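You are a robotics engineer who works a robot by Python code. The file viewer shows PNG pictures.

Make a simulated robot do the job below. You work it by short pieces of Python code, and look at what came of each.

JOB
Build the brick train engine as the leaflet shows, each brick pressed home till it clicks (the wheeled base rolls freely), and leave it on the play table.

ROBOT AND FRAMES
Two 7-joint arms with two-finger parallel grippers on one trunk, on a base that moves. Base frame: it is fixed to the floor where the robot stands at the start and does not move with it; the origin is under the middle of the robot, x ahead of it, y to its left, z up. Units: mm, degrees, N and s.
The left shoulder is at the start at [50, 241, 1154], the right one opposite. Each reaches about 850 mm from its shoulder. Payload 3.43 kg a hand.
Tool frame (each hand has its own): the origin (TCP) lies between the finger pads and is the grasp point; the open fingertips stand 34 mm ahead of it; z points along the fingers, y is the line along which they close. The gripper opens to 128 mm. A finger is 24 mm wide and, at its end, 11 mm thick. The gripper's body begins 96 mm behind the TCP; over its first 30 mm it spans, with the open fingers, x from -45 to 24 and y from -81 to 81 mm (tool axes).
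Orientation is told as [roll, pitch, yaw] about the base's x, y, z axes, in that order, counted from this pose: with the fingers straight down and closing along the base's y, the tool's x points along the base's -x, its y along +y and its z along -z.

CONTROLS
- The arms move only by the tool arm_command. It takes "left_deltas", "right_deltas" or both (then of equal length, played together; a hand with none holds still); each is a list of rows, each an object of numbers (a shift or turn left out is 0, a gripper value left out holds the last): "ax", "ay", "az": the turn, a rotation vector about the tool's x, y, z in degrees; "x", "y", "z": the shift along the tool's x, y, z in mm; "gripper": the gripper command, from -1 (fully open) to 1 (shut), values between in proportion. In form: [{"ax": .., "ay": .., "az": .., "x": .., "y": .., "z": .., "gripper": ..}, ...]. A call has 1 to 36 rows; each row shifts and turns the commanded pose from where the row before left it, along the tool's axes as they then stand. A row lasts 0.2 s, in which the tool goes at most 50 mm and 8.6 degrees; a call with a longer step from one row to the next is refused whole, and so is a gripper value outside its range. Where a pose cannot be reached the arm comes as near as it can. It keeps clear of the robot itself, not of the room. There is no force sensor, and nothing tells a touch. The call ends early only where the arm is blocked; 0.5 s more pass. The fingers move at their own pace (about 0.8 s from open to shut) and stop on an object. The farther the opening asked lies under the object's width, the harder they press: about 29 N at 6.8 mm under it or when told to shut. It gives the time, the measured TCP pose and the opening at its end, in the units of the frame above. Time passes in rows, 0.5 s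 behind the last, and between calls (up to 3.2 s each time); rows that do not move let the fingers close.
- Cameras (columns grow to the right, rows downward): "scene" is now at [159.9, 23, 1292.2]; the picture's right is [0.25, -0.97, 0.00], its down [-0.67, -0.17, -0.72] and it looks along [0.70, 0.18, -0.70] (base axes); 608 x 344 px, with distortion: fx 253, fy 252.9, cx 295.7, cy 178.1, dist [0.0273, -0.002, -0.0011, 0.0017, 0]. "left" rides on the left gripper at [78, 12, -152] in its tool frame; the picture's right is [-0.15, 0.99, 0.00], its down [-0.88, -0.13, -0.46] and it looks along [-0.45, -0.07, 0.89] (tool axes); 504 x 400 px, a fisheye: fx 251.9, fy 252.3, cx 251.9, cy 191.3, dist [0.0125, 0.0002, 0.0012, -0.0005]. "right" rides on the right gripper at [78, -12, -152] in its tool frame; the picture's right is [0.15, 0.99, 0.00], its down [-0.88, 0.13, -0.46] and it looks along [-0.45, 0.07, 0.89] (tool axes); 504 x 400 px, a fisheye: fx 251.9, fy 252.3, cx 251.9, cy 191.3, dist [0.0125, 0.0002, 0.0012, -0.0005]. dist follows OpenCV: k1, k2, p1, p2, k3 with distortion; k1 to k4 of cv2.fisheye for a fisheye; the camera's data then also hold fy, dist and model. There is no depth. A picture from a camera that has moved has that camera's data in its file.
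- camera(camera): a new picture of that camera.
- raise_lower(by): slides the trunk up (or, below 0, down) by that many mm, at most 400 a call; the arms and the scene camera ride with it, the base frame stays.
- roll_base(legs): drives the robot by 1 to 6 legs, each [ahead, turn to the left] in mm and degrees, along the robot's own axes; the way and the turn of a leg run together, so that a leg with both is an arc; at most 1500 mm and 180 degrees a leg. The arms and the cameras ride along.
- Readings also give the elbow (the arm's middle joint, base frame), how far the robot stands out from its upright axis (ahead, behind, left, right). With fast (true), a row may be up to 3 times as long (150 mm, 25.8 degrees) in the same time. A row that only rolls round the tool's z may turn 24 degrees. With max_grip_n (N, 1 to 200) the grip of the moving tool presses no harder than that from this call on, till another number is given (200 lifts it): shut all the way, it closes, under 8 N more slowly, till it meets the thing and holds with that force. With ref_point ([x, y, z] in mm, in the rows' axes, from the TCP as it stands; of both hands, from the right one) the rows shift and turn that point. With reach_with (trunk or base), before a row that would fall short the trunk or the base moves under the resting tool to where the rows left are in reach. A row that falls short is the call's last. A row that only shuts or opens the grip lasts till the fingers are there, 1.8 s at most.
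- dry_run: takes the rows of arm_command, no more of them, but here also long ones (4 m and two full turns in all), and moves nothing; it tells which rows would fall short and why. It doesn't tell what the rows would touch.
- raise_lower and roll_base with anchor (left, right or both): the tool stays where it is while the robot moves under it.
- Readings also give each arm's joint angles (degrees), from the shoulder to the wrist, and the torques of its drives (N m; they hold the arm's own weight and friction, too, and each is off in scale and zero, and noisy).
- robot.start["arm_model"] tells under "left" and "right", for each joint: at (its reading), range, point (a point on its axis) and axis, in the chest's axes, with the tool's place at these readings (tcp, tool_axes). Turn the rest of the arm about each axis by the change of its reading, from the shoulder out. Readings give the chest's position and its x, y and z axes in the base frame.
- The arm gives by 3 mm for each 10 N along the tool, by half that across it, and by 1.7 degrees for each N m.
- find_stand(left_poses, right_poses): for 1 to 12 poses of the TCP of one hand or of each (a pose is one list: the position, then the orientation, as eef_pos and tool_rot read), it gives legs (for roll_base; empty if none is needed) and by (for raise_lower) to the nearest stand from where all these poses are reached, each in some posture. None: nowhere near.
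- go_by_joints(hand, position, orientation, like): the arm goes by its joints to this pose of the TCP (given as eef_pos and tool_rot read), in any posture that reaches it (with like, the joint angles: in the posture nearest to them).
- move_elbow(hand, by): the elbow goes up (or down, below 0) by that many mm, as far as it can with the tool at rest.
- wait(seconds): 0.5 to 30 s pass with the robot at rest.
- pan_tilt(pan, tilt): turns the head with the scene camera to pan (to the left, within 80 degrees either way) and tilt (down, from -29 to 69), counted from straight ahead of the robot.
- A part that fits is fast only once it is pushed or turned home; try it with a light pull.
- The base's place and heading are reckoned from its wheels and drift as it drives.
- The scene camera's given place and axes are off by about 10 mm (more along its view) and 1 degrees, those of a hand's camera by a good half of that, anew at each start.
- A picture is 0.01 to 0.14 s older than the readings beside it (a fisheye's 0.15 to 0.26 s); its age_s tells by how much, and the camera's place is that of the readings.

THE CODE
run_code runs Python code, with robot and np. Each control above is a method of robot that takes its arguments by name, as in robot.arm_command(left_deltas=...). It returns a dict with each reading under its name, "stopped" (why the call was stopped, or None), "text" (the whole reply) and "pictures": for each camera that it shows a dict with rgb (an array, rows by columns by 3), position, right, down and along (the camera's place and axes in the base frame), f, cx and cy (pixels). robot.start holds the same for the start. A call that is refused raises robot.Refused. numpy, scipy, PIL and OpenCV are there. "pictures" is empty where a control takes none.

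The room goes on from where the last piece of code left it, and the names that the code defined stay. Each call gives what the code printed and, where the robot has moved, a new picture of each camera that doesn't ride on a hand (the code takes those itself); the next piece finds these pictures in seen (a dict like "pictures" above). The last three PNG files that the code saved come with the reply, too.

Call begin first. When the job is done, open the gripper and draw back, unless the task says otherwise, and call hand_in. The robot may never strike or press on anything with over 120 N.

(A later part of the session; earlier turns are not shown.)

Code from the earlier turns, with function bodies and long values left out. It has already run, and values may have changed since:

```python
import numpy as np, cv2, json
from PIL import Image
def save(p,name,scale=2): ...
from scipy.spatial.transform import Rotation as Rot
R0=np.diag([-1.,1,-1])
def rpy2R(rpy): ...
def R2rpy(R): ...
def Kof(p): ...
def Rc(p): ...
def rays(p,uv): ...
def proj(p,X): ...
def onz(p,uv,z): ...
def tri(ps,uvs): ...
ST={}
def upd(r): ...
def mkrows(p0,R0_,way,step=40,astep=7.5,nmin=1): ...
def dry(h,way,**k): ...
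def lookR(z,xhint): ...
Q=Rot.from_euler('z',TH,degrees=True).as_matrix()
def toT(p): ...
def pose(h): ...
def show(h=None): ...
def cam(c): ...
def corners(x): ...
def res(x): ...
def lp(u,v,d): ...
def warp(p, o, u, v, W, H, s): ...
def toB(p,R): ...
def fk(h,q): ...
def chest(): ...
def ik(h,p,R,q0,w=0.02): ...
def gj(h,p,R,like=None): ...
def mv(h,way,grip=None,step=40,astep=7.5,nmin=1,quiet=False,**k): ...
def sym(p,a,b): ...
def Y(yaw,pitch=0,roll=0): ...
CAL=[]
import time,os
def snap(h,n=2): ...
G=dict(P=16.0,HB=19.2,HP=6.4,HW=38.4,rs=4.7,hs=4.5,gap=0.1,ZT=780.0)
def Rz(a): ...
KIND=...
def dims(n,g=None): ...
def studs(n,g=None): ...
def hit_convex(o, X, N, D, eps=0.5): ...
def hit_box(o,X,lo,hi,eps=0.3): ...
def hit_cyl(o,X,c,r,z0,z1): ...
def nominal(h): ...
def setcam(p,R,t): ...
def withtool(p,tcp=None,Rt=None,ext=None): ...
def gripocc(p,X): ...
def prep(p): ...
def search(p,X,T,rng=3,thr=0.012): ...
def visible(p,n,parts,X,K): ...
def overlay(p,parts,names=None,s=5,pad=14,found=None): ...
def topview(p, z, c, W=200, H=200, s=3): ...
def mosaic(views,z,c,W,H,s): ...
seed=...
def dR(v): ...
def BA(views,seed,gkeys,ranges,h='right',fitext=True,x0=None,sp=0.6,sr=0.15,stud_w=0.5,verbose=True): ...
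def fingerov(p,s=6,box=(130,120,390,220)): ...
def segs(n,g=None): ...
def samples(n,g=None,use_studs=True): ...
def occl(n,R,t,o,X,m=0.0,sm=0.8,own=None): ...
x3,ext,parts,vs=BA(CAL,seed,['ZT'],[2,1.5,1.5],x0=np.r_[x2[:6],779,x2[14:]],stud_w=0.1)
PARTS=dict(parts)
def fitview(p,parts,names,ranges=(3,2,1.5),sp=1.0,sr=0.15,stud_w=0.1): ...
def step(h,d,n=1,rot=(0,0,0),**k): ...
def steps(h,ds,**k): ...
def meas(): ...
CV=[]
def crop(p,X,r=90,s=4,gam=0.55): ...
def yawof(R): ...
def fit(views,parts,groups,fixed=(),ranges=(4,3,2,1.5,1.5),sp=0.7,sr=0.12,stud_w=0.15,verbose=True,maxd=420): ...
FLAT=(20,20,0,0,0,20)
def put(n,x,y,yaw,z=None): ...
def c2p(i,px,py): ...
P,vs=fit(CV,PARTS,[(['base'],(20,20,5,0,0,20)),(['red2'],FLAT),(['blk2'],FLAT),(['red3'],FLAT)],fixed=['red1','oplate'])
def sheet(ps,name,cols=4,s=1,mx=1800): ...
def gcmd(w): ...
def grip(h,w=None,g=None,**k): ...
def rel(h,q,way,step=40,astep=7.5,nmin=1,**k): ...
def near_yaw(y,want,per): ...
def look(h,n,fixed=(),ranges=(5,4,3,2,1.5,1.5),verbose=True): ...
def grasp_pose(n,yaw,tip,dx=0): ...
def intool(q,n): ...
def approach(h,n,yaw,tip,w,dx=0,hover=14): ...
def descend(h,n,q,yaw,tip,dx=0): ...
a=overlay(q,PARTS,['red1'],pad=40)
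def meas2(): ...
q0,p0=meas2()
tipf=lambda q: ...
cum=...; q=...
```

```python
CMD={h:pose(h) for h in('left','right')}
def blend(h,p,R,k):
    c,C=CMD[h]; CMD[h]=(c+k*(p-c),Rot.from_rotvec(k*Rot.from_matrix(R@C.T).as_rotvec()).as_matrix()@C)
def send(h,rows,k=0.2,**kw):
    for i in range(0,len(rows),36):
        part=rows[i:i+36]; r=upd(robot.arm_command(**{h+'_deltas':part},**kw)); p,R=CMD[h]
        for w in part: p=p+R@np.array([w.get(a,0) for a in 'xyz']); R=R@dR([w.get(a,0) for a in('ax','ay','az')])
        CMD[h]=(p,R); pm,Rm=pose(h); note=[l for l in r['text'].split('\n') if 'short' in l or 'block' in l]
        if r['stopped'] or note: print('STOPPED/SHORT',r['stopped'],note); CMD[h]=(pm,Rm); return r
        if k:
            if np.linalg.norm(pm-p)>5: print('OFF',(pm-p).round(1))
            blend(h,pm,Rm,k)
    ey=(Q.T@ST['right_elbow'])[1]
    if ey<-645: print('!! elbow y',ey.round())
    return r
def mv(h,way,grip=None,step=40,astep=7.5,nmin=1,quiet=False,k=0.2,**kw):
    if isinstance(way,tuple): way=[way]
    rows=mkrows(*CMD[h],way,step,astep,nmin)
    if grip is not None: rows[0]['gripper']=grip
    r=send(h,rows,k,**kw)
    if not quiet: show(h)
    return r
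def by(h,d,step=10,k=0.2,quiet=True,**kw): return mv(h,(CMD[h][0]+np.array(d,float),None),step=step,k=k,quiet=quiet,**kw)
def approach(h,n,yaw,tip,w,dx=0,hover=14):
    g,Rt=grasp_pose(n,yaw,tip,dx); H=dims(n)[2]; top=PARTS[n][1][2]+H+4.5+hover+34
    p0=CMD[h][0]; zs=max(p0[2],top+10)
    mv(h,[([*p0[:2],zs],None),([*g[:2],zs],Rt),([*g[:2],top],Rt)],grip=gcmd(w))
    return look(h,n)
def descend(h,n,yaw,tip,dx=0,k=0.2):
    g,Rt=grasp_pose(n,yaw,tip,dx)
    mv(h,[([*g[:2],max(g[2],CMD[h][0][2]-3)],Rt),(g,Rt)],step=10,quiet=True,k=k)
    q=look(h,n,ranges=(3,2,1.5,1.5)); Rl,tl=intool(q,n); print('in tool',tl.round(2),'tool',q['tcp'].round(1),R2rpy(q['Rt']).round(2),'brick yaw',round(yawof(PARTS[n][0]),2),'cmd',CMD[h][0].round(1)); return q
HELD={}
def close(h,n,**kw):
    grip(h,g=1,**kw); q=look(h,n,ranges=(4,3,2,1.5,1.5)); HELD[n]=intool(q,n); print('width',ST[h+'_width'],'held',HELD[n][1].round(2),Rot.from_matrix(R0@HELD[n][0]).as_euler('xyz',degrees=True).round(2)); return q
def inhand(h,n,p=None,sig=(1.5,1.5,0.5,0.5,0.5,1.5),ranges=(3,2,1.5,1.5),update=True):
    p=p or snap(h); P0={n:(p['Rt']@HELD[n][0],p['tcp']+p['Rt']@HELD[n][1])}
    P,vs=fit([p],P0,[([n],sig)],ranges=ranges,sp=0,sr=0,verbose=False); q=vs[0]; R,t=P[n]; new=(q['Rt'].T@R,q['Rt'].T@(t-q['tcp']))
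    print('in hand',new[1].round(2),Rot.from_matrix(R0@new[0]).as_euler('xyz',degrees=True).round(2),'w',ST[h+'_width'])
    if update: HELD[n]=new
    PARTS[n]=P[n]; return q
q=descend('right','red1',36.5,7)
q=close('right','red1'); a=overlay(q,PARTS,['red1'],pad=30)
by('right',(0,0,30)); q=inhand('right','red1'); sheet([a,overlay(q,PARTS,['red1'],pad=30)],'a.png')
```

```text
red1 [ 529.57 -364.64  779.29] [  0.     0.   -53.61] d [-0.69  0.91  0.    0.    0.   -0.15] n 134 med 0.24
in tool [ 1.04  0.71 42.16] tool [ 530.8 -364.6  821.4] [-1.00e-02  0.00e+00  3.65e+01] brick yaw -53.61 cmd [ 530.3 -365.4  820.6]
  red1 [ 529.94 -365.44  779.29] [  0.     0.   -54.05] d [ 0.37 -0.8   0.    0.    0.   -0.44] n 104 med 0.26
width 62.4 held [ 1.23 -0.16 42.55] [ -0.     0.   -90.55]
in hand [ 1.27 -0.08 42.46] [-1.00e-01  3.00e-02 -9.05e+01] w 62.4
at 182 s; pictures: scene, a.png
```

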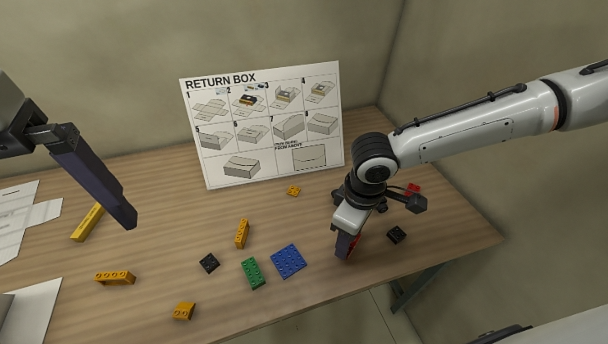

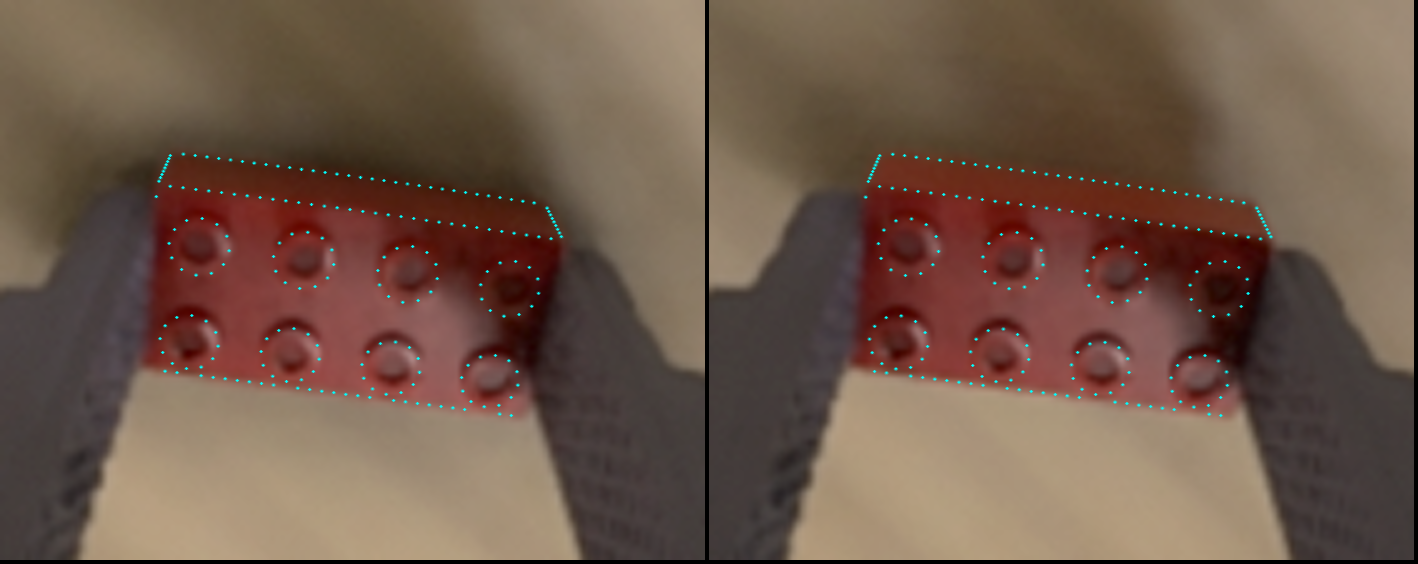

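```python
HD=G['HD']; HB=19.2
SLOT=dict(red1=(-16,0,0,90),red2=(-48,0,0,90),red3=(32,0,0,0),green=(32,0,HB,0),blk2=(48,0,2*HB,0),slope=(16,0,2*HB,0),blk1=(48,0,3*HB,0),oplate=(48,0,4*HB,0),win2=(-32,-24,HB,0),win1=(-32,24,HB,0),blue=(-32,0,3*HB,0),white=(-32,0,3*HB+6.4,0))
BUILT=['base']; ZB=805.0
def slot(n,B=None):
    R,t=B or PARTS['base']; x,y,z,a=SLOT[n]; return R@Rz(a),t+R@np.array([x,y,z+HD])
def sync():
    R,t=PARTS['base']; PARTS['base']=(Rz(yawof(R)),np.array([t[0],t[1],ZB]))
    for n in BUILT[1:]: PARTS[n]=slot(n)
def period(n): return 360 if n=='slope' else (90 if KIND[n][0]==KIND[n][1] else 180)
def place_pose(n,tyaw,B=None):
    Rs,ts=slot(n,B); Rl,tl=HELD[n]; y=yawof(Y(tyaw)@Rl); Rb=Rz(near_yaw(yawof(Rs),y,period(n)))
    Rt=Rb@Rl.T; return ts-Rt@tl,Rt
def measure(h,n,ranges=(4,3,2,1.5,1.5),zs=0.7,tilt=0.15,verbose=True,p=None,hsig=(0.7,0.5,0.3,0.3,0.3,0.7)):
    p=p or snap(h); sync(); P0=dict(PARTS); P0[n]=(p['Rt']@HELD[n][0],p['tcp']+p['Rt']@HELD[n][1])
    P,vs=fit([p],P0,[(BUILT,(10,10,zs,tilt,tilt,5)),([n],hsig)],ranges=ranges,sp=0,sr=0,verbose=False); q=vs[0]
    Rs,ts=slot(n,P['base']); R,t=P[n]; RB=P['base'][0]; e=RB.T@(t-ts); per=period(n); ey=(yawof(R)-yawof(Rs)+per/2)%per-per/2
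    tl=q['Rt'].T@(t-q['tcp']); tz=np.degrees(RB.T@R[:,2])[:2]
    M=dict(e=e,ey=ey,ew=t-ts,q=q,P=P,cmd=CMD[h][0].copy(),cyaw=R2rpy(CMD[h][1])[2],tl=tl)
    if verbose: print('err u,v,z',e.round(2),'yaw',round(ey,2),'lean',tz.round(2),'| slip',(tl-HELD[n][1]).round(2),'base',P['base'][1].round(1),round(yawof(RB),2),'| tcp-cmd',(p['tcp']-CMD[h][0]).round(1))
    PARTS['base']=P['base']; sync(); return M
def ovM(M,n,s=5): return overlay(M['q'],M['P'],BUILT+[n],s=s)
def hover(h,n,tyaw,hh,du=0,zsafe=None):
    g,Rt=place_pose(n,tyaw); g=g+PARTS['base'][0][:,0]*du; p0=CMD[h][0]; zs=zsafe or g[2]+hh+25
    mv(h,[([*p0[:2],max(zs,p0[2])],None),([*g[:2],max(zs,p0[2])],Rt),(g+[0,0,hh],Rt)])
hover('right','red1',87,14)
M=measure('right','red1'); sheet([ovM(M,'red1')],'a.png')
```

```text
right [ 644.  -474.2  867.9] [-0.4 -0.1 87.9] w 62.4 el [ 411. -620. 1222.] q [97, 54, -119, 92, 93, -66, -51] chest 1210
err u,v,z [ 0.02  0.43 13.43] yaw -0.06 lean [-0.02  0.39] | slip [0.11 0.09 0.  ] base [ 645.4 -459.3  805.8] 87.31 | tcp-cmd [ 0.5 -0.1  0.2]
at 185 s; pictures: scene, a.png
```

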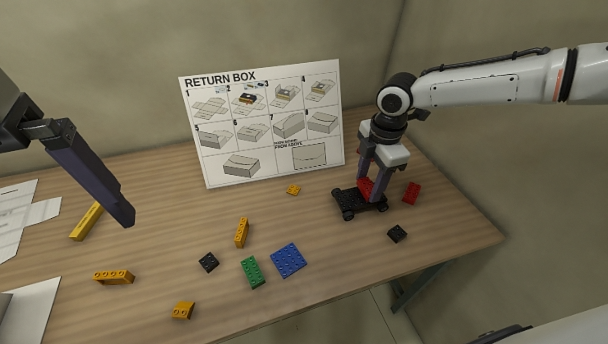

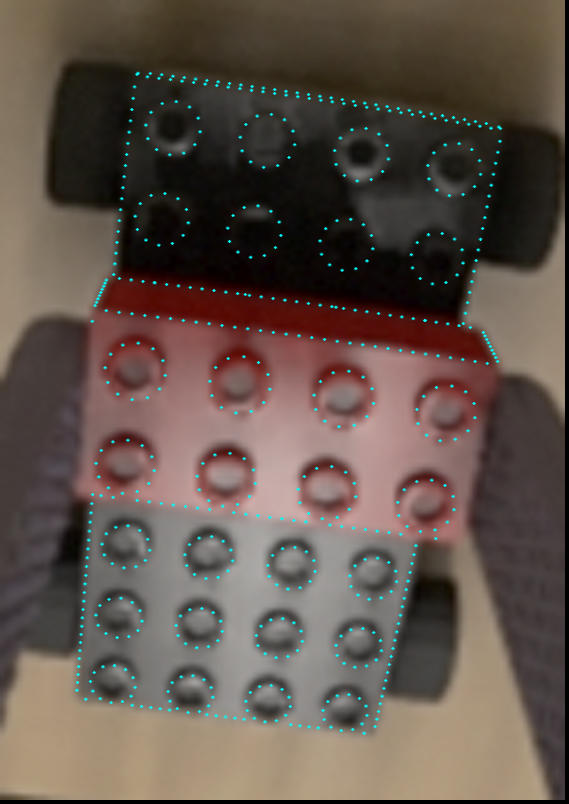

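```python
def servo(h,n,M,hh,du=0,dv=0,tol=0.35,maxit=7,**kw):
    T=[];Ty=[]
    for it in range(maxit):
        RB=M['P']['base'][0]; want=RB@np.array([du,dv,0.])+[0,0,hh]; err=M['ew']-want
        T.append(M['cmd']-err); Ty.append(M['cyaw']-M['ey'])
        if it>0 and np.abs((RB.T@err)[:2]).max()<tol and abs(M['ey'])<0.45 and abs(err[2])<1.2: break
        w=0.6**np.arange(len(T))[::-1]; c=np.average(T,0,w); cy=np.average(Ty,0,w)
        if it>0: c=c-0.3*err
        Rn=Rz(cy-M['cyaw'])@CMD[h][1]; c0=CMD[h][0]
        way=[(c,Rn)] if np.linalg.norm(c-c0)>3 else [(c+[0,0,3],Rn),(c,Rn)]
        mv(h,way,step=8,quiet=True,k=0); M=measure(h,n,ranges=(3,2,1.5,1.5),**kw)
    return M
def force(h,t0):
    q=ST[h+'_joint angles']; a,B,pts,axs=fk(h,q); J=np.cross(axs,(a-pts)/1000.); dt=np.array(ST[h+'_joint torques'])-t0
    return chest()[1]@np.linalg.lstsq(J[:4],dt[:4],rcond=None)[0]
M=servo('right','red1',M,7)
t0=np.array(ST['right_joint torques'])
for dz in(2,2,2,2):
    by('right',(0,0,-dz),step=1,k=0); M=measure('right','red1',ranges=(3,2,1.5,1.5)); print('   F',force('right',t0).round(1))
sheet([ovM(M,'red1')],'a.png')
```

```text
err u,v,z [ 1.52 -0.59  6.86] yaw 0.04 lean [-0.02  0.39] | slip [0.14 0.06 0.02] base [ 645.  -459.7  805.5] 87.27 | tcp-cmd [ 0.7  1.1 -0.2]
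err u,v,z [-1.12  0.74  6.42] yaw 0.0 lean [-0.03  0.39] | slip [0.15 0.05 0.02] base [ 644.9 -459.   805.4] 87.31 | tcp-cmd [-0.2  0.6 -0.9]
err u,v,z [-0.85 -1.15  8.19] yaw -0.08 lean [-0.03  0.39] | slip [0.14 0.05 0.02] base [ 645.2 -458.8  805.6] 87.41 | tcp-cmd [ 1.3 -0.2  0.7]
err u,v,z [1.56 0.14 6.49] yaw -0.06 lean [-0.02  0.39] | slip [0.15 0.08 0.02] base [ 644.3 -460.2  805.3] 87.36 | tcp-cmd [ 0.2  0.4 -0.3]
err u,v,z [ 0.3  -0.06  7.07] yaw -0.05 lean [-0.02  0.39] | slip [0.16 0.08 0.03] base [ 644.7 -460.6  805.2] 87.35 | tcp-cmd [ 0.4  0.1 -0.4]
err u,v,z [ 0.17 -0.69  5.78] yaw -0.01 lean [-0.04  0.39] | slip [0.13 0.06 0.01] base [ 645.3 -460.9  805.6] 87.36 | tcp-cmd [ 1.6 -0.4  0.6]
   F [-1.  -0.6  0.8]
err u,v,z [ 0.09 -0.73  4.3 ] yaw 0.02 lean [-0.03  0.39] | slip [0.14 0.05 0.  ] base [ 644.2 -460.5  805.5] 87.32 | tcp-cmd [ 0.6 -0.1  1.1]
   F [ 0.3  0.4 -0.2]
err u,v,z [-1.02 -0.62  3.37] yaw 0.46 lean [-0.23  0.08] | slip [0.14 0.07 0.  ] base [ 645.4 -460.2  805.5] 87.35 | tcp-cmd [ 1.8 -1.   2.1]
   F [ 0.5 -0.5 -3.3]
err u,v,z [-1.05 -0.65  3.41] yaw 0.48 lean [-0.23  0.08] | slip [0.14 0.07 0.  ] base [ 645.4 -459.5  805.4] 87.35 | tcp-cmd [ 1.9 -0.4  4.1]
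   F [-0.8 -0.6 -5.5]
at 196 s; pictures: scene, a.png
```

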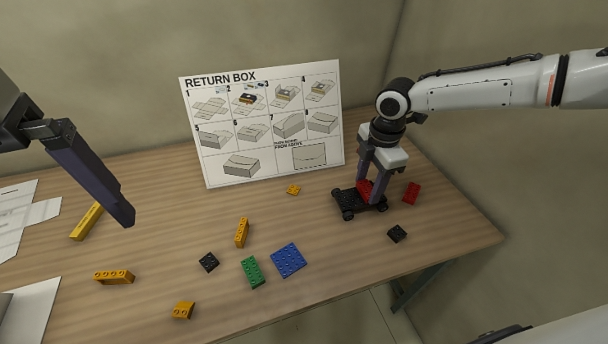

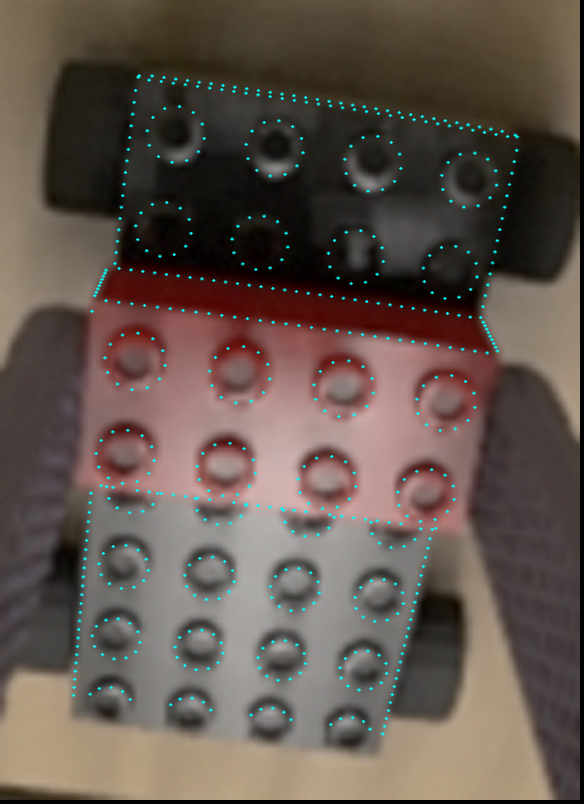

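```python
q=M['q']; RB,tB=M['P']['base']
def flat(q,RB,tB,z,s=6,gam=0.45,L=150,W=110):
    im=warp(q,tB+RB@np.array([-L/2,W/2,z]),RB[:,0],-RB[:,1],L,W,s); return (255*(im/255.)**gam).astype(np.uint8)
def grid(im,s=6,L=150,W=110,r=4.7):
    im=im.copy()
    for x,y in studs('base'): cv2.circle(im,(int(((x+L/2)*s-.5)*16),int(((W/2-y)*s-.5)*16)),int(r*s*16),(0,255,255),1,cv2.LINE_AA,4)
    cv2.rectangle(im,(int((L/2-64)*s),int((W/2-32)*s)),(int((L/2+64)*s),int((W/2+32)*s)),(255,255,0),1); return im
sheet([grid(flat(q,RB,tB,HD)),grid(flat(q,RB,tB,HD+4.5)),flat(q,RB,tB,HD),flat(withtool(CV[3]),Rz(87.46),np.array([644.16,-459.01,805.]),HD)],'a.png',cols=2)
```

```text
at 196 s; pictures: a.png
```

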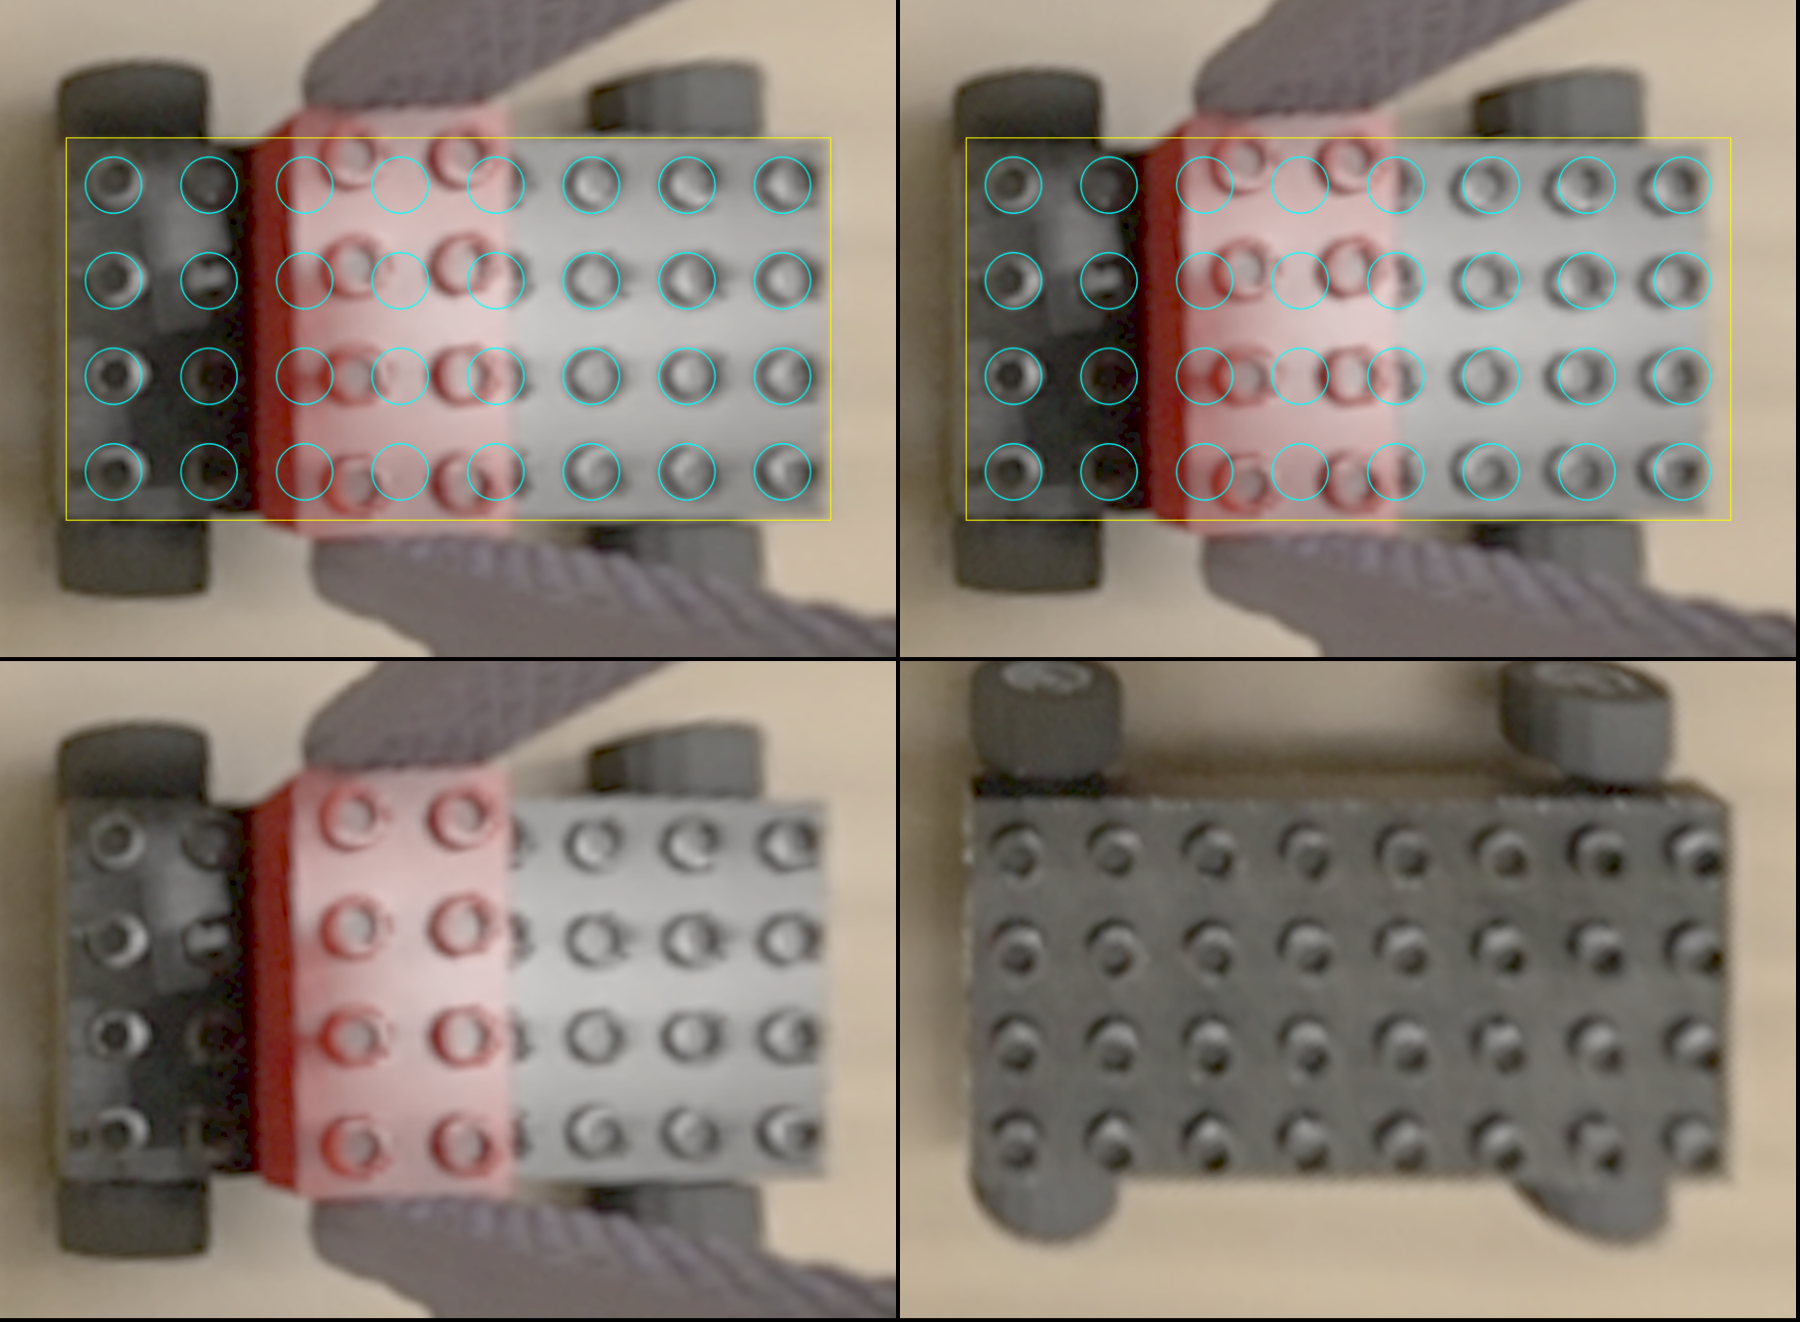

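```python
G.update(hs=3.3,rs=4.7)
by('right',(0,0,13),step=3,k=0); M=measure('right','red1')
def meas3():
    p=snap('right',1); P0=dict(PARTS); P0['red1']=(p['Rt']@HELD['red1'][0],p['tcp']+p['Rt']@HELD['red1'][1])
    global lastq
    if lastq is not None:
        p['tcp0']=p['tcp']
    P,vs=fit([p],P0,[],fixed=['base','blk2','red2','red3','oplate'],ranges=(3,2,1.5,1.5,1.5),sp=2,sr=0.3,verbose=False); return vs[0],p
lastq=None
LOG=[]; rng=np.random.default_rng(1); c0=CMD['right'][0].copy()
for i in range(24):
    tgt=c0+np.r_[rng.uniform(-1.2,1.2,2),rng.uniform(0,2)]
    mv('right',(tgt,None),quiet=True,k=0); q,p=meas3(); a=Q@(q['tcp']+q['Rt'][:,2]*0); c=Q@CMD['right'][0]; LOG.append((c,a,R2rpy(q['Rt'])))
    print((c-Q@c0).round(2),'act',(a-LOG[0][1]).round(2),'err',(a-c).round(2),R2rpy(q['Rt']).round(2),round(p['chest'][0][2],1))
```

```text
err u,v,z [-0.65  0.2  12.69] yaw 0.37 lean [-0.14 -0.02] | slip [0.1  0.08 0.  ] base [ 645.2 -459.5  805.4] 87.4 | tcp-cmd [1.  0.  0.3]
[-0.43  0.99  0.29] act [0. 0. 0.] err [1.18 0.27 0.8 ] [ 3.000e-01 -5.000e-02  8.826e+01] 1210.9
[1.17 0.04 0.85] act [ 1.19 -0.87  0.03] err [0.78 0.35 0.27] [ 3.000e-01 -6.000e-02  8.825e+01] 1210.9
[0.81 0.13 1.1 ] act [ 1.15 -0.94 -0.03] err [ 1.1   0.19 -0.04] [ 3.000e-01 -6.000e-02  8.825e+01] 1210.9
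[-1.28  0.08  1.08] act [-0.99 -1.    1.15] err [1.05 0.19 1.16] [ 3.400e-01 -8.000e-02  8.827e+01] 1210.9
[-0.66  0.46  0.61] act [-1.09 -0.95 -0.09] err [ 0.33 -0.14  0.4 ] [ 3.100e-01 -2.000e-02  8.827e+01] 1210.9
[ 0.27 -0.84  0.81] act [-0.04 -1.73 -0.2 ] err [0.45 0.38 0.08] [3.100e-01 1.000e-02 8.827e+01] 1210.9
[-0.41 -0.82  1.5 ] act [-0.03 -1.8  -0.16] err [ 1.14  0.28 -0.57] [3.100e-01 1.000e-02 8.825e+01] 1210.9
[-0.46 -0.25  1.96] act [-0.04 -1.81  0.95] err [ 1.18 -0.3   0.08] [ 2.900e-01 -2.000e-02  8.826e+01] 1210.9
[0.78 0.95 1.08] act [ 1.51 -0.43  0.24] err [ 1.49 -0.12  0.25] [ 2.800e-01 -5.000e-02  8.824e+01] 1216.1
[-0.14 -0.96  1.94] act [ 1.02 -2.01  0.65] err [ 1.92  0.22 -0.2 ] [ 3.100e-01 -2.000e-02  8.826e+01] 1216.1
[ 0.42 -0.82  1.25] act [ 1.07 -2.    0.73] err [1.4  0.08 0.57] [ 3.200e-01 -4.000e-02  8.826e+01] 1216.1
[0.49 0.52 1.83] act [ 0.97 -1.03  0.71] err [ 1.24 -0.29 -0.04] [ 3.100e-01 -6.000e-02  8.826e+01] 1216.1
[-1.03 -0.4   0.92] act [-1.1  -1.24 -0.39] err [ 0.69  0.43 -0.22] [ 3.400e-01 -7.000e-02  8.827e+01] 1216.1
[-1.1  -0.13  1.71] act [-0.95 -1.22  0.73] err [0.9  0.18 0.11] [ 3.300e-01 -5.000e-02  8.826e+01] 1216.1
[ 0.44 -0.43  1.68] act [ 0.82 -1.29  0.62] err [1.14 0.4  0.03] [ 3.000e-01 -5.000e-02  8.825e+01] 1216.1
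[0.01 0.03 1.51] act [ 0.78 -1.22  0.66] err [1.53 0.01 0.24] [ 3.000e-01 -4.000e-02  8.826e+01] 1216.1
[-1.09  0.34  1.37] act [-0.38 -1.28  0.59] err [ 1.46 -0.35  0.31] [ 2.900e-01 -7.000e-02  8.826e+01] 1216.1
[ 0.94 -0.38  1.6 ] act [ 1.7  -2.05  0.41] err [ 1.52 -0.4  -0.11] [ 3.100e-01 -5.000e-02  8.827e+01] 1216.1
[-0.25 -1.22  1.71] act [ 0.01 -3.13  0.3 ] err [ 1.02 -0.65 -0.32] [ 3.000e-01 -2.000e-02  8.826e+01] 1216.1
[0.41 1.18 0.94] act [0.85 0.05 0.25] err [1.2  0.13 0.4 ] [ 0.33 -0.   88.26] 1216.1
[ 0.   -1.3   1.29] act [ 1.05 -2.14  0.21] err [1.8  0.43 0.01] [ 3.200e-01 -5.000e-02  8.825e+01] 1216.1
[0.14 0.95 0.56] act [ 0.73 -0.04  0.2 ] err [1.35 0.27 0.72] [ 3.000e-01 -4.000e-02  8.825e+01] 1216.1
[-0.76  0.02  1.61] act [-0.16 -1.23  1.2 ] err [1.36 0.02 0.67] [ 3.100e-01 -5.000e-02  8.825e+01] 1216.1
[ 1.36 -0.29  0.96] act [ 1.81 -0.96  1.04] err [1.2  0.6  1.17] [ 3.000e-01 -4.000e-02  8.827e+01] 1216.1
at 223 s; pictures: scene
```

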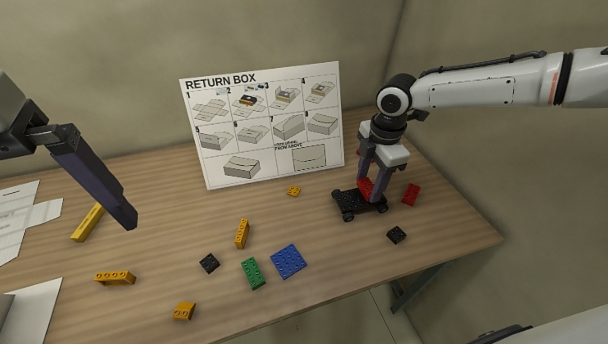

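```python
def servo(h,n,M,hh,du=0,dv=0,maxit=7,minit=2,**kw):
    T=[];Ty=[]
    for it in range(maxit):
        RB=M['P']['base'][0]; want=RB@np.array([du,dv,0.])+[0,0,hh]; err=M['ew']-want; eb=Q@err
        T.append(M['cmd']-err); Ty.append(M['cyaw']-M['ey'])
        if it>=minit and np.abs(eb[:2]).max()<0.56 and abs(M['ey'])<0.42 and abs(err[2])<1.2: break
        w=0.75**np.arange(len(T))[::-1]; c=np.average(T,0,w); cy=np.average(Ty,0,w)
        if it>0: c=c+Q.T@np.r_[(eb-np.round(eb))[:2]*0.6-np.round(eb)[:2]*0.2,0]
        mv(h,(c,Rz(cy-M['cyaw'])@CMD[h][1]),step=8,quiet=True,k=0); M=measure(h,n,ranges=(3,2,1.5,1.5),**kw)
    return M
def down(h,n,dz,step=2,**kw):
    by(h,(0,0,-dz),step=step,k=0); return measure(h,n,ranges=(3,2,1.5,1.5),**kw)
M=measure('right','red1'); M=servo('right','red1',M,6)
print('--'); t0=np.array(ST['right_joint torques'])
for dz in(3,2,2):
    M=down('right','red1',dz); print('   F',force('right',t0).round(1))
```

```text
err u,v,z [-1.44 -1.56 14.72] yaw 0.46 lean [-0.13 -0.02] | slip [0.1  0.07 0.  ] base [ 644.7 -459.4  805.3] 87.32 | tcp-cmd [1.  0.1 1.3]
err u,v,z [-0.95 -0.36  6.53] yaw -0.1 lean [-0.23 -0.02] | slip [0.12 0.08 0.01] base [ 645.  -461.   805.6] 87.37 | tcp-cmd [ 1.7 -2.5  2.2]
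err u,v,z [1.97 0.35 5.04] yaw -0.07 lean [-0.23 -0.02] | slip [0.14 0.06 0.01] base [ 644.9 -460.9  805.7] 87.34 | tcp-cmd [ 1.3 -0.4  1.1]
err u,v,z [-1.96 -0.07  5.09] yaw -0.17 lean [-0.25 -0.02] | slip [ 0.1   0.07 -0.02] base [ 644.9 -461.3  805.7] 87.43 | tcp-cmd [ 1.5 -3.1  0.6]
err u,v,z [ 2.6  -0.24  5.05] yaw -0.09 lean [-0.24 -0.03] | slip [0.12 0.07 0.01] base [ 644.2 -460.8  805.1] 87.32 | tcp-cmd [ 1.2  0.3 -0.3]
err u,v,z [0.9  0.37 5.11] yaw -0.13 lean [-0.23 -0.02] | slip [0.12 0.07 0.  ] base [ 643.8 -461.5  805.4] 87.36 | tcp-cmd [-0.1 -0.6 -0.2]
err u,v,z [0.88 0.28 5.24] yaw -0.1 lean [-0.23 -0.02] | slip [0.14 0.07 0.01] base [ 643.9 -461.4  805.4] 87.34 | tcp-cmd [-0.1  0.1 -0.4]
err u,v,z [ 0.33 -0.27  5.55] yaw -0.08 lean [-0.25 -0.02] | slip [ 0.09  0.06 -0.01] base [ 645.4 -461.3  805.5] 87.35 | tcp-cmd [ 1.8  0.  -0.2]
--
err u,v,z [ 0.35 -0.21  3.23] yaw -0.02 lean [-0.26 -0.02] | slip [ 0.11  0.05 -0.02] base [ 645.4 -461.3  805.5] 87.3 | tcp-cmd [1.7 0.  0.5]
   F [-1.7 -1.2  1.1]
err u,v,z [ 0.34 -0.2   3.27] yaw -0.05 lean [-0.35  0.08] | slip [ 0.1   0.05 -0.02] base [ 645.5 -461.   805.5] 87.34 | tcp-cmd [1.7 0.3 2.5]
   F [-1.2 -0.7 -1.7]
err u,v,z [ 0.38 -0.19  3.25] yaw -0.04 lean [-0.26  0.18] | slip [ 0.11  0.06 -0.02] base [ 645.5 -461.2  805.4] 87.32 | tcp-cmd [1.7 0.2 4.4]
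   F [ 0.4 -0.7 -6.8]
at 234 s; pictures: scene
```

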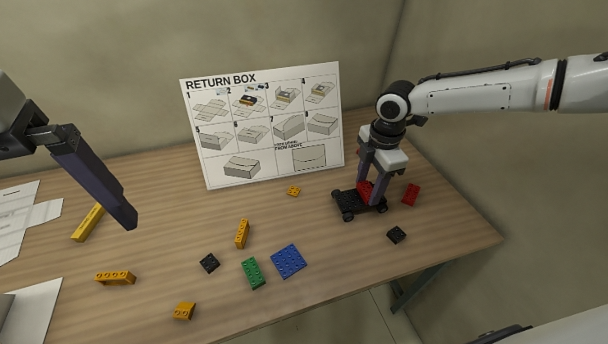

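```python
for dz in(2,2,2,2,2):
    M=down('right','red1',dz); print('   F',force('right',t0).round(1))
    if M['e'][2]<1: break
sheet([ovM(M,'red1')],'a.png')
```

```text
err u,v,z [ 0.39 -0.23  3.55] yaw -0.04 lean [-0.56  0.18] | slip [ 0.11  0.07 -0.02] base [ 644.6 -459.8  805.6] 87.33 | tcp-cmd [0.8 1.4 6.9]
   F [  0.5  -0.5 -10.2]
err u,v,z [ 0.2  -0.29  4.56] yaw -0.09 lean [-0.56  0.19] | slip [ 0.11  0.08 -0.02] base [ 644. -459.  806.] 87.38 | tcp-cmd [ 0.3  1.9 10.3]
   F [  2.5  -1.1 -14.7]
err u,v,z [ 0.22 -0.32  4.59] yaw -0.07 lean [-0.55  0.18] | slip [ 0.1   0.07 -0.03] base [ 644.  -458.8  806. ] 87.37 | tcp-cmd [ 0.3  2.2 12.3]
   F [  1.2  -0.4 -17. ]
err u,v,z [ 0.48 -0.25  2.89] yaw -0.01 lean [-0.55  0.18] | slip [ 0.11  0.07 -0.02] base [ 644.9 -458.7  805.3] 87.32 | tcp-cmd [ 1.1  2.5 11.9]
   F [  3.2  -1.2 -21.2]
err u,v,z [ 0.49 -0.23  2.86] yaw -0.09 lean [-0.56  0.18] | slip [ 0.11  0.08 -0.02] base [ 644.9 -459.1  805.3] 87.35 | tcp-cmd [ 1.2  2.2 13.9]
   F [  3.3  -1.5 -23.1]
at 238 s; pictures: scene, a.png
```

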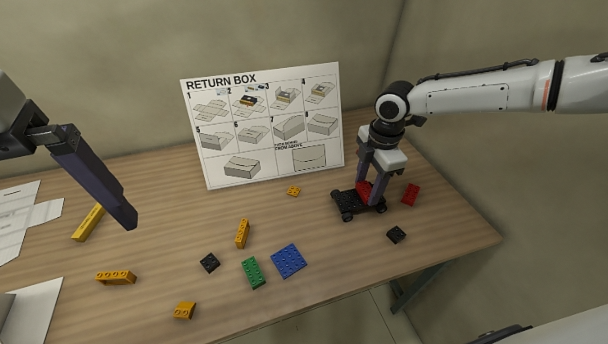

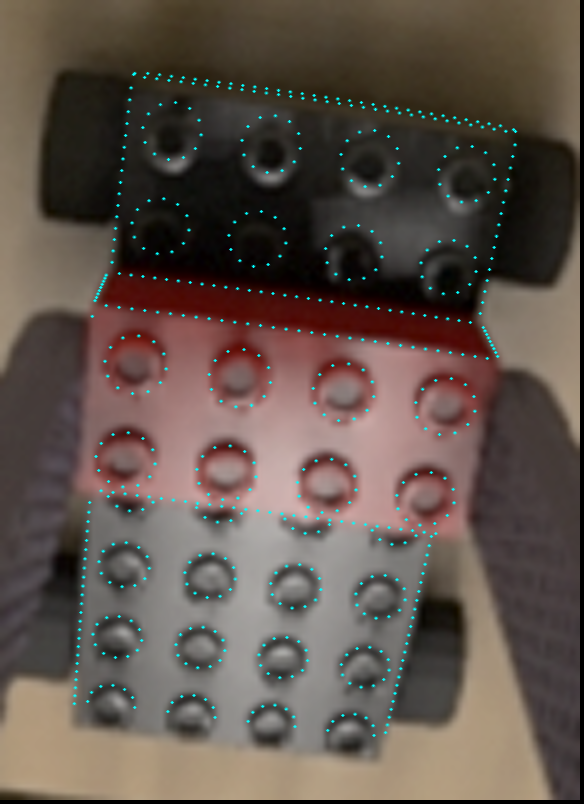

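```python
Mstuck=M
by('right',(0,0,20),step=4,k=0)
p=snap('right',4); M=measure('right','red1',p=p)
def side(q,RB,tB,face,s=10,gam=0.45):
    if face=='rear': o=[-64,-50,HD+12];u=[0,1,0];W=100
    if face=='right': o=[75,-32,HD+12];u=[-1,0,0];W=150
    if face=='left': o=[-75,32,HD+12];u=[1,0,0];W=150
    if face=='front': o=[64,50,HD+12];u=[0,-1,0];W=100
    im=warp(q,tB+RB@np.array(o),RB@np.array(u),[0,0,-1],W,50,s); im=(255*(im/255.)**gam).astype(np.uint8)
    for z in(12,18.4,24.8,31.2): im[int(z*s),::6]=(0,255,255)
    return im
B0=(Rz(87.46),np.array([644.16,-459.01,805.]))
Pc,vsc=fit(CV,{**PARTS,'base':B0,'red1':(Rz(-53.5),np.array([529.7,-365.6,779.3]))},[],fixed=['red1','oplate','blk2','red2','red3','base'],verbose=False)
far=[withtool(c) for c in (CAL[0],CAL[1],CAL[8],CAL[9])]
sheet([side(vsc[3],*B0,'left',8),side(far[0],*B0,'front',8),side(far[2],*B0,'front',8),side(M['q'],*M['P']['base'],'rear',8)],'a.png',cols=2)
```

```text
err u,v,z [-1.47 -0.37  9.19] yaw -0.16 lean [-0.14 -0.02] | slip [0.11 0.09 0.  ] base [ 645.5 -460.1  805.4] 87.44 | tcp-cmd [ 2.  -0.5  0.4]
at 241 s; pictures: scene, a.png
```

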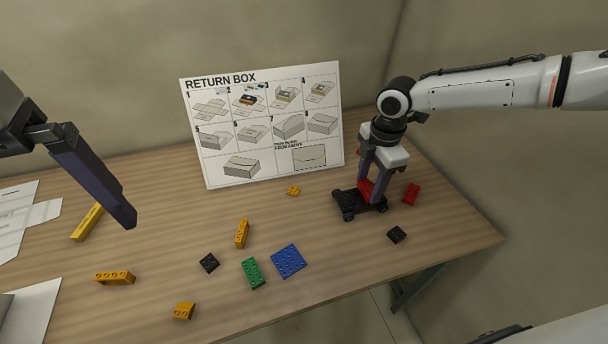

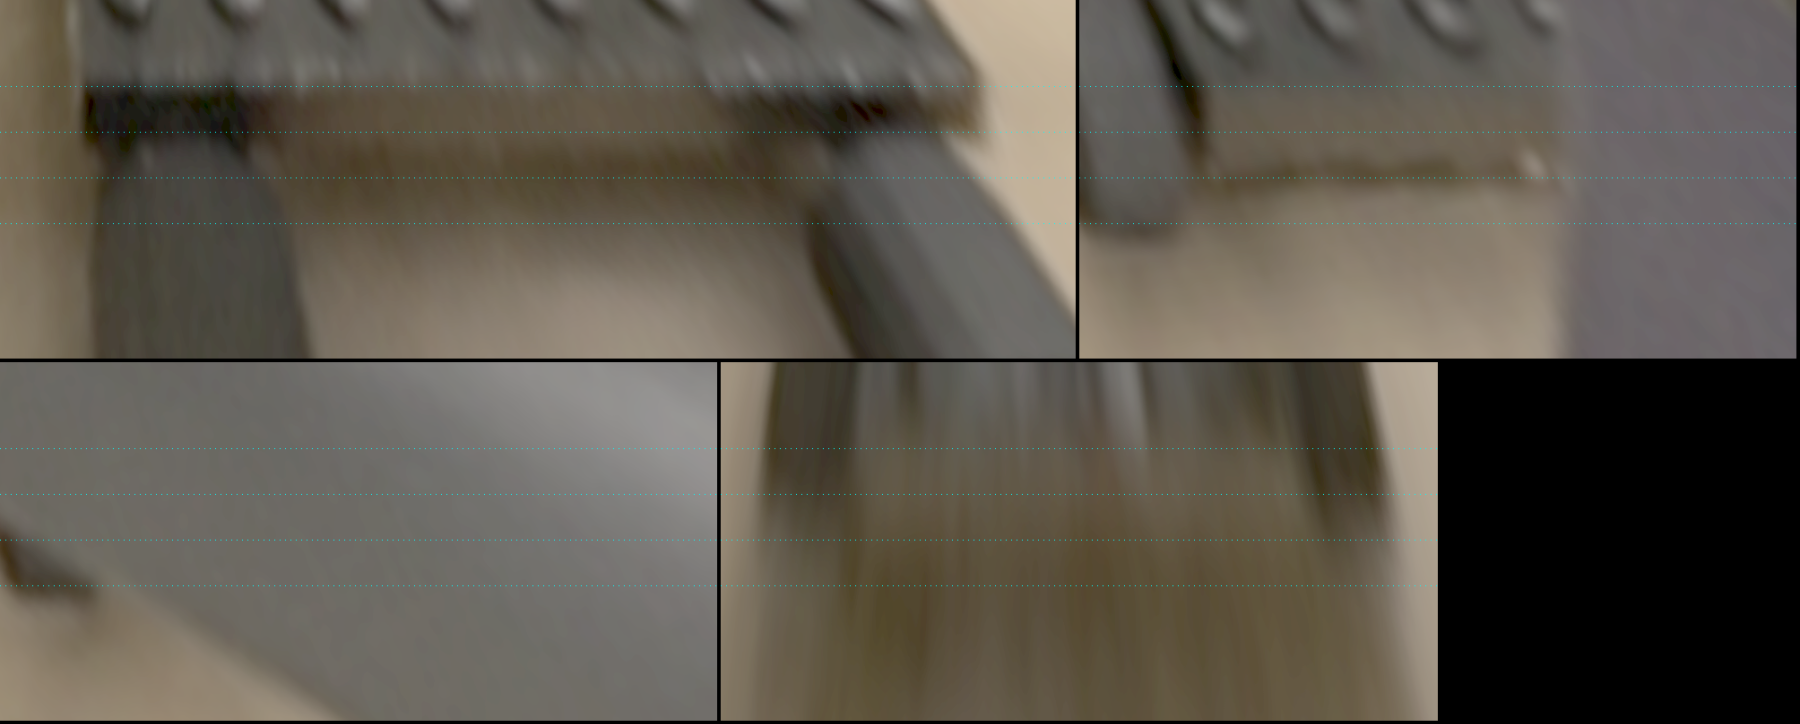

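```python
from scipy.special import ndtr
SG=dict(ro=4.7,ri=3.1,hs=3.4,d=3.4,bl=0.6)
def studobs(q,n,P,sg=None,R_=7.0):
    """per stud: world centre, shift estimate (local x,y), information"""
    sg=sg or SG; R,t=P[n]; H=dims(n)[2]; im=np.sqrt(q['rgb'].astype(np.float32)/255+0.02); o=R.T@(q['position']-t); out=[]; a,b,_=dims(n)
    S=studs(n); C=np.c_[S,np.full(len(S),H+sg['hs']/2)]; UV=proj(q,C@R.T+t)
    for c,uv in zip(C,UV):
        L=np.linalg.norm(c-o); k=L/q['f']; r=int(np.ceil(R_/k*1.1))
        if not(r<uv[0]<503-r and r<uv[1]<399-r) or np.hypot(uv[0]-252,uv[1]-195)>255: continue
        an=np.arange(8)*np.pi/4; ring=np.r_[np.c_[c[0]+5.5*np.cos(an),c[1]+5.5*np.sin(an),np.full(8,H+0.2)],np.c_[c[0]+5.5*np.cos(an),c[1]+5.5*np.sin(an),np.full(8,H+3.6)]]@R.T+t
        hid=gripocc(q,ring)
        for m,(Rm,tm) in P.items():
            if m!=n and np.linalg.norm(tm-t)<160: hid|=occl(m,Rm,tm,q['position'],ring,m=0.3)
        if hid.any(): continue
        gx,gy=np.meshgrid(np.arange(-r,r+1)+int(round(uv[0])),np.arange(-r,r+1)+int(round(uv[1]))); px=np.c_[gx.ravel(),gy.ravel()]
        d=rays(q,px)@R; at=lambda z:o[:2]+d[:,:2]*((z-o[2])/d[:,2])[:,None]-c[:2]
        Pm=at(H+sg['hs']/2); P0=at(H); keep=(np.linalg.norm(Pm,axis=1)<R_)&(np.abs(P0[:,0]+c[0])<a-0.8)&(np.abs(P0[:,1]+c[1])<b-0.8)
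        if keep.sum()<60: continue
        P1=at(H+sg['hs'])[keep];P0=P0[keep];Pf=at(H+sg['hs']-sg['d'])[keep]; I=im[px[keep,1],px[keep,0]]; w=sg['bl']*k; xy=Pm[keep]/R_
        def design(s):
            p1=P1-s;p0=P0-s; e=p0-p1; tt=np.clip(-(p1*e).sum(1)/((e*e).sum(1)+1e-9),0,1); r1=np.linalg.norm(p1,axis=1)
            top=ndtr((sg['ro']-r1)/w); sil=ndtr((sg['ro']-np.linalg.norm(p1+tt[:,None]*e,axis=1))/w); hole=ndtr((sg['ri']-r1)/w); fl=ndtr((sg['ri']-np.maximum(r1,np.linalg.norm(Pf-s,axis=1)))/w)
            ux,uy=(p1/(r1[:,None]+1e-6)).T; rim=np.exp(-0.5*((r1-sg['ro']+0.3)/w)**2)
            return np.c_[np.ones(len(I)),xy,xy**2,xy[:,0]*xy[:,1],sil-top,hole-fl,fl,top-hole,rim]
        def resid(s):
            A=design(s); return (I-A@np.linalg.solve(A.T@A+1e-3*np.eye(A.shape[1]),A.T@I)).ravel()
        gs=np.arange(-1.5,1.51,0.5); E=np.array([[np.sum(resid(np.array([x,y]))**2) for y in gs] for x in gs]); i,j=np.unravel_index(E.argmin(),E.shape); s=np.array([gs[i],gs[j]])
        for it in range(3):
            r0=resid(s); J=np.array([(resid(s+0.02*e)-r0)/0.02 for e in np.eye(2)]).T; Hh=J.T@J; s=s-np.clip(np.linalg.solve(Hh+1e-6*np.eye(2),J.T@r0),-.3,.3)
        A=design(s)[:,:6]; tot=np.sum((I-A@np.linalg.lstsq(A,I,rcond=None)[0])**2); ex=1-np.sum(r0**2)/tot
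        out.append((c,s,ex,(c[:2]-o[:2])/(o[2]-c[2]),tot))
    return out
# check on calibration views with the well-measured coloured bricks
t0_=time.time()
_,_,pc,vc=BA(CAL,seed,[],[2,1.5],fitext=False,stud_w=0.0,verbose=False,x0=np.r_[np.zeros(6),x3[7:]])
def studtest(sg,idx=(0,3,5,6,8,11,14)):
    O=[o for i in idx for n in('green','blue','red1','blk1') for o in studobs(vc[i],n,pc,sg)]
    s=np.array([o[1] for o in O]); ex=np.array([o[2] for o in O]); v=np.array([o[3] for o in O]); m=ex>0.5
    k=(s[m]*v[m]).sum()/(v[m]**2).sum(); print(sg,len(O),m.sum(),'expl',ex.mean().round(3),'height bias',k.round(2),'sd',(s[m]-k*v[m]).std().round(2))
for ch in [{},{'ri':2.7},{'ri':3.4},{'ro':4.9},{'d':2.0},{'d':6},{'bl':0.8},{'hs':4.2}]: studtest({**SG,**ch})
print(time.time()-t0_)
```

```text
{'ro': 4.7, 'ri': 3.1, 'hs': 3.4, 'd': 3.4, 'bl': 0.6} 199 193 expl 0.753 height bias 0.67 sd 0.5
{'ro': 4.7, 'ri': 2.7, 'hs': 3.4, 'd': 3.4, 'bl': 0.6} 199 193 expl 0.736 height bias 0.73 sd 0.66
{'ro': 4.7, 'ri': 3.4, 'hs': 3.4, 'd': 3.4, 'bl': 0.6} 199 192 expl 0.748 height bias 0.52 sd 0.48
{'ro': 4.9, 'ri': 3.1, 'hs': 3.4, 'd': 3.4, 'bl': 0.6} 199 193 expl 0.75 height bias 0.72 sd 0.43
{'ro': 4.7, 'ri': 3.1, 'hs': 3.4, 'd': 2.0, 'bl': 0.6} 199 193 expl 0.752 height bias 0.34 sd 0.46
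{'ro': 4.7, 'ri': 3.1, 'hs': 3.4, 'd': 6, 'bl': 0.6} 199 193 expl 0.731 height bias 0.82 sd 0.59
{'ro': 4.7, 'ri': 3.1, 'hs': 3.4, 'd': 3.4, 'bl': 0.8} 199 193 expl 0.773 height bias 0.41 sd 0.46
{'ro': 4.7, 'ri': 3.1, 'hs': 4.2, 'd': 3.4, 'bl': 0.6} 198 192 expl 0.758 height bias 0.11 sd 0.49
25.73268485069275
at 241 s; pictures: none, as the robot has not moved
```

```python
SG=dict(ro=4.8,ri=3.2,hs=4.0,d=3.2,bl=0.75); studtest(SG)
def studrep(M,n):
    O=studobs(M['q'],n,M['P'])
    for x in sorted({o[0][0] for o in O}):
        s=np.array([o[1] for o in O if o[0][0]==x]); print('  ',n,x,len(s),s.mean(0).round(2),s.std(0).round(2),np.mean([o[2] for o in O if o[0][0]==x]).round(2))
print(Mstuck['e']); studrep(Mstuck,'base'); studrep(Mstuck,'red1')
print(M['e']); studrep(M,'base'); studrep(M,'red1')
```

```text
{'ro': 4.8, 'ri': 3.2, 'hs': 4.0, 'd': 3.2, 'bl': 0.75} 198 192 expl 0.774 height bias -0.05 sd 0.35
[ 0.48769602 -0.22686495  2.85517213]
   base -56.0 4 [2.01 0.19] [0.25 0.03] 0.61
   base -40.0 4 [1.79 0.7 ] [0.18 0.56] 0.53
   base 24.0 4 [1.59 0.04] [0.11 0.09] 0.8
   base 40.0 4 [1.53 0.05] [0.06 0.08] 0.79
   red1 -24.0 1 [-0.22  0.3 ] [0. 0.] 0.84
   red1 -8.0 2 [-0.04  0.16] [0.19 0.08] 0.81
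   red1 8.0 2 [0.06 0.21] [0.   0.16] 0.72
   red1 24.0 1 [0.17 0.18] [0. 0.] 0.63
[-1.47307308 -0.37249034  9.19204867]
   base -56.0 4 [0.15 0.24] [0.29 0.18] 0.65
   base -40.0 4 [-0.04  0.19] [1.12 0.73] 0.55
   base 24.0 4 [-0.12  0.02] [0.1  0.07] 0.85
   base 40.0 4 [-0.21  0.05] [0.08 0.07] 0.81
   red1 -24.0 1 [-0.21  0.32] [0. 0.] 0.85
   red1 -8.0 2 [-0.01  0.13] [0.2  0.08] 0.83
   red1 8.0 2 [0.11 0.26] [0.04 0.16] 0.73
   red1 24.0 1 [0.17 0.15] [0. 0.] 0.64
at 241 s; pictures: none, as the robot has not moved
```

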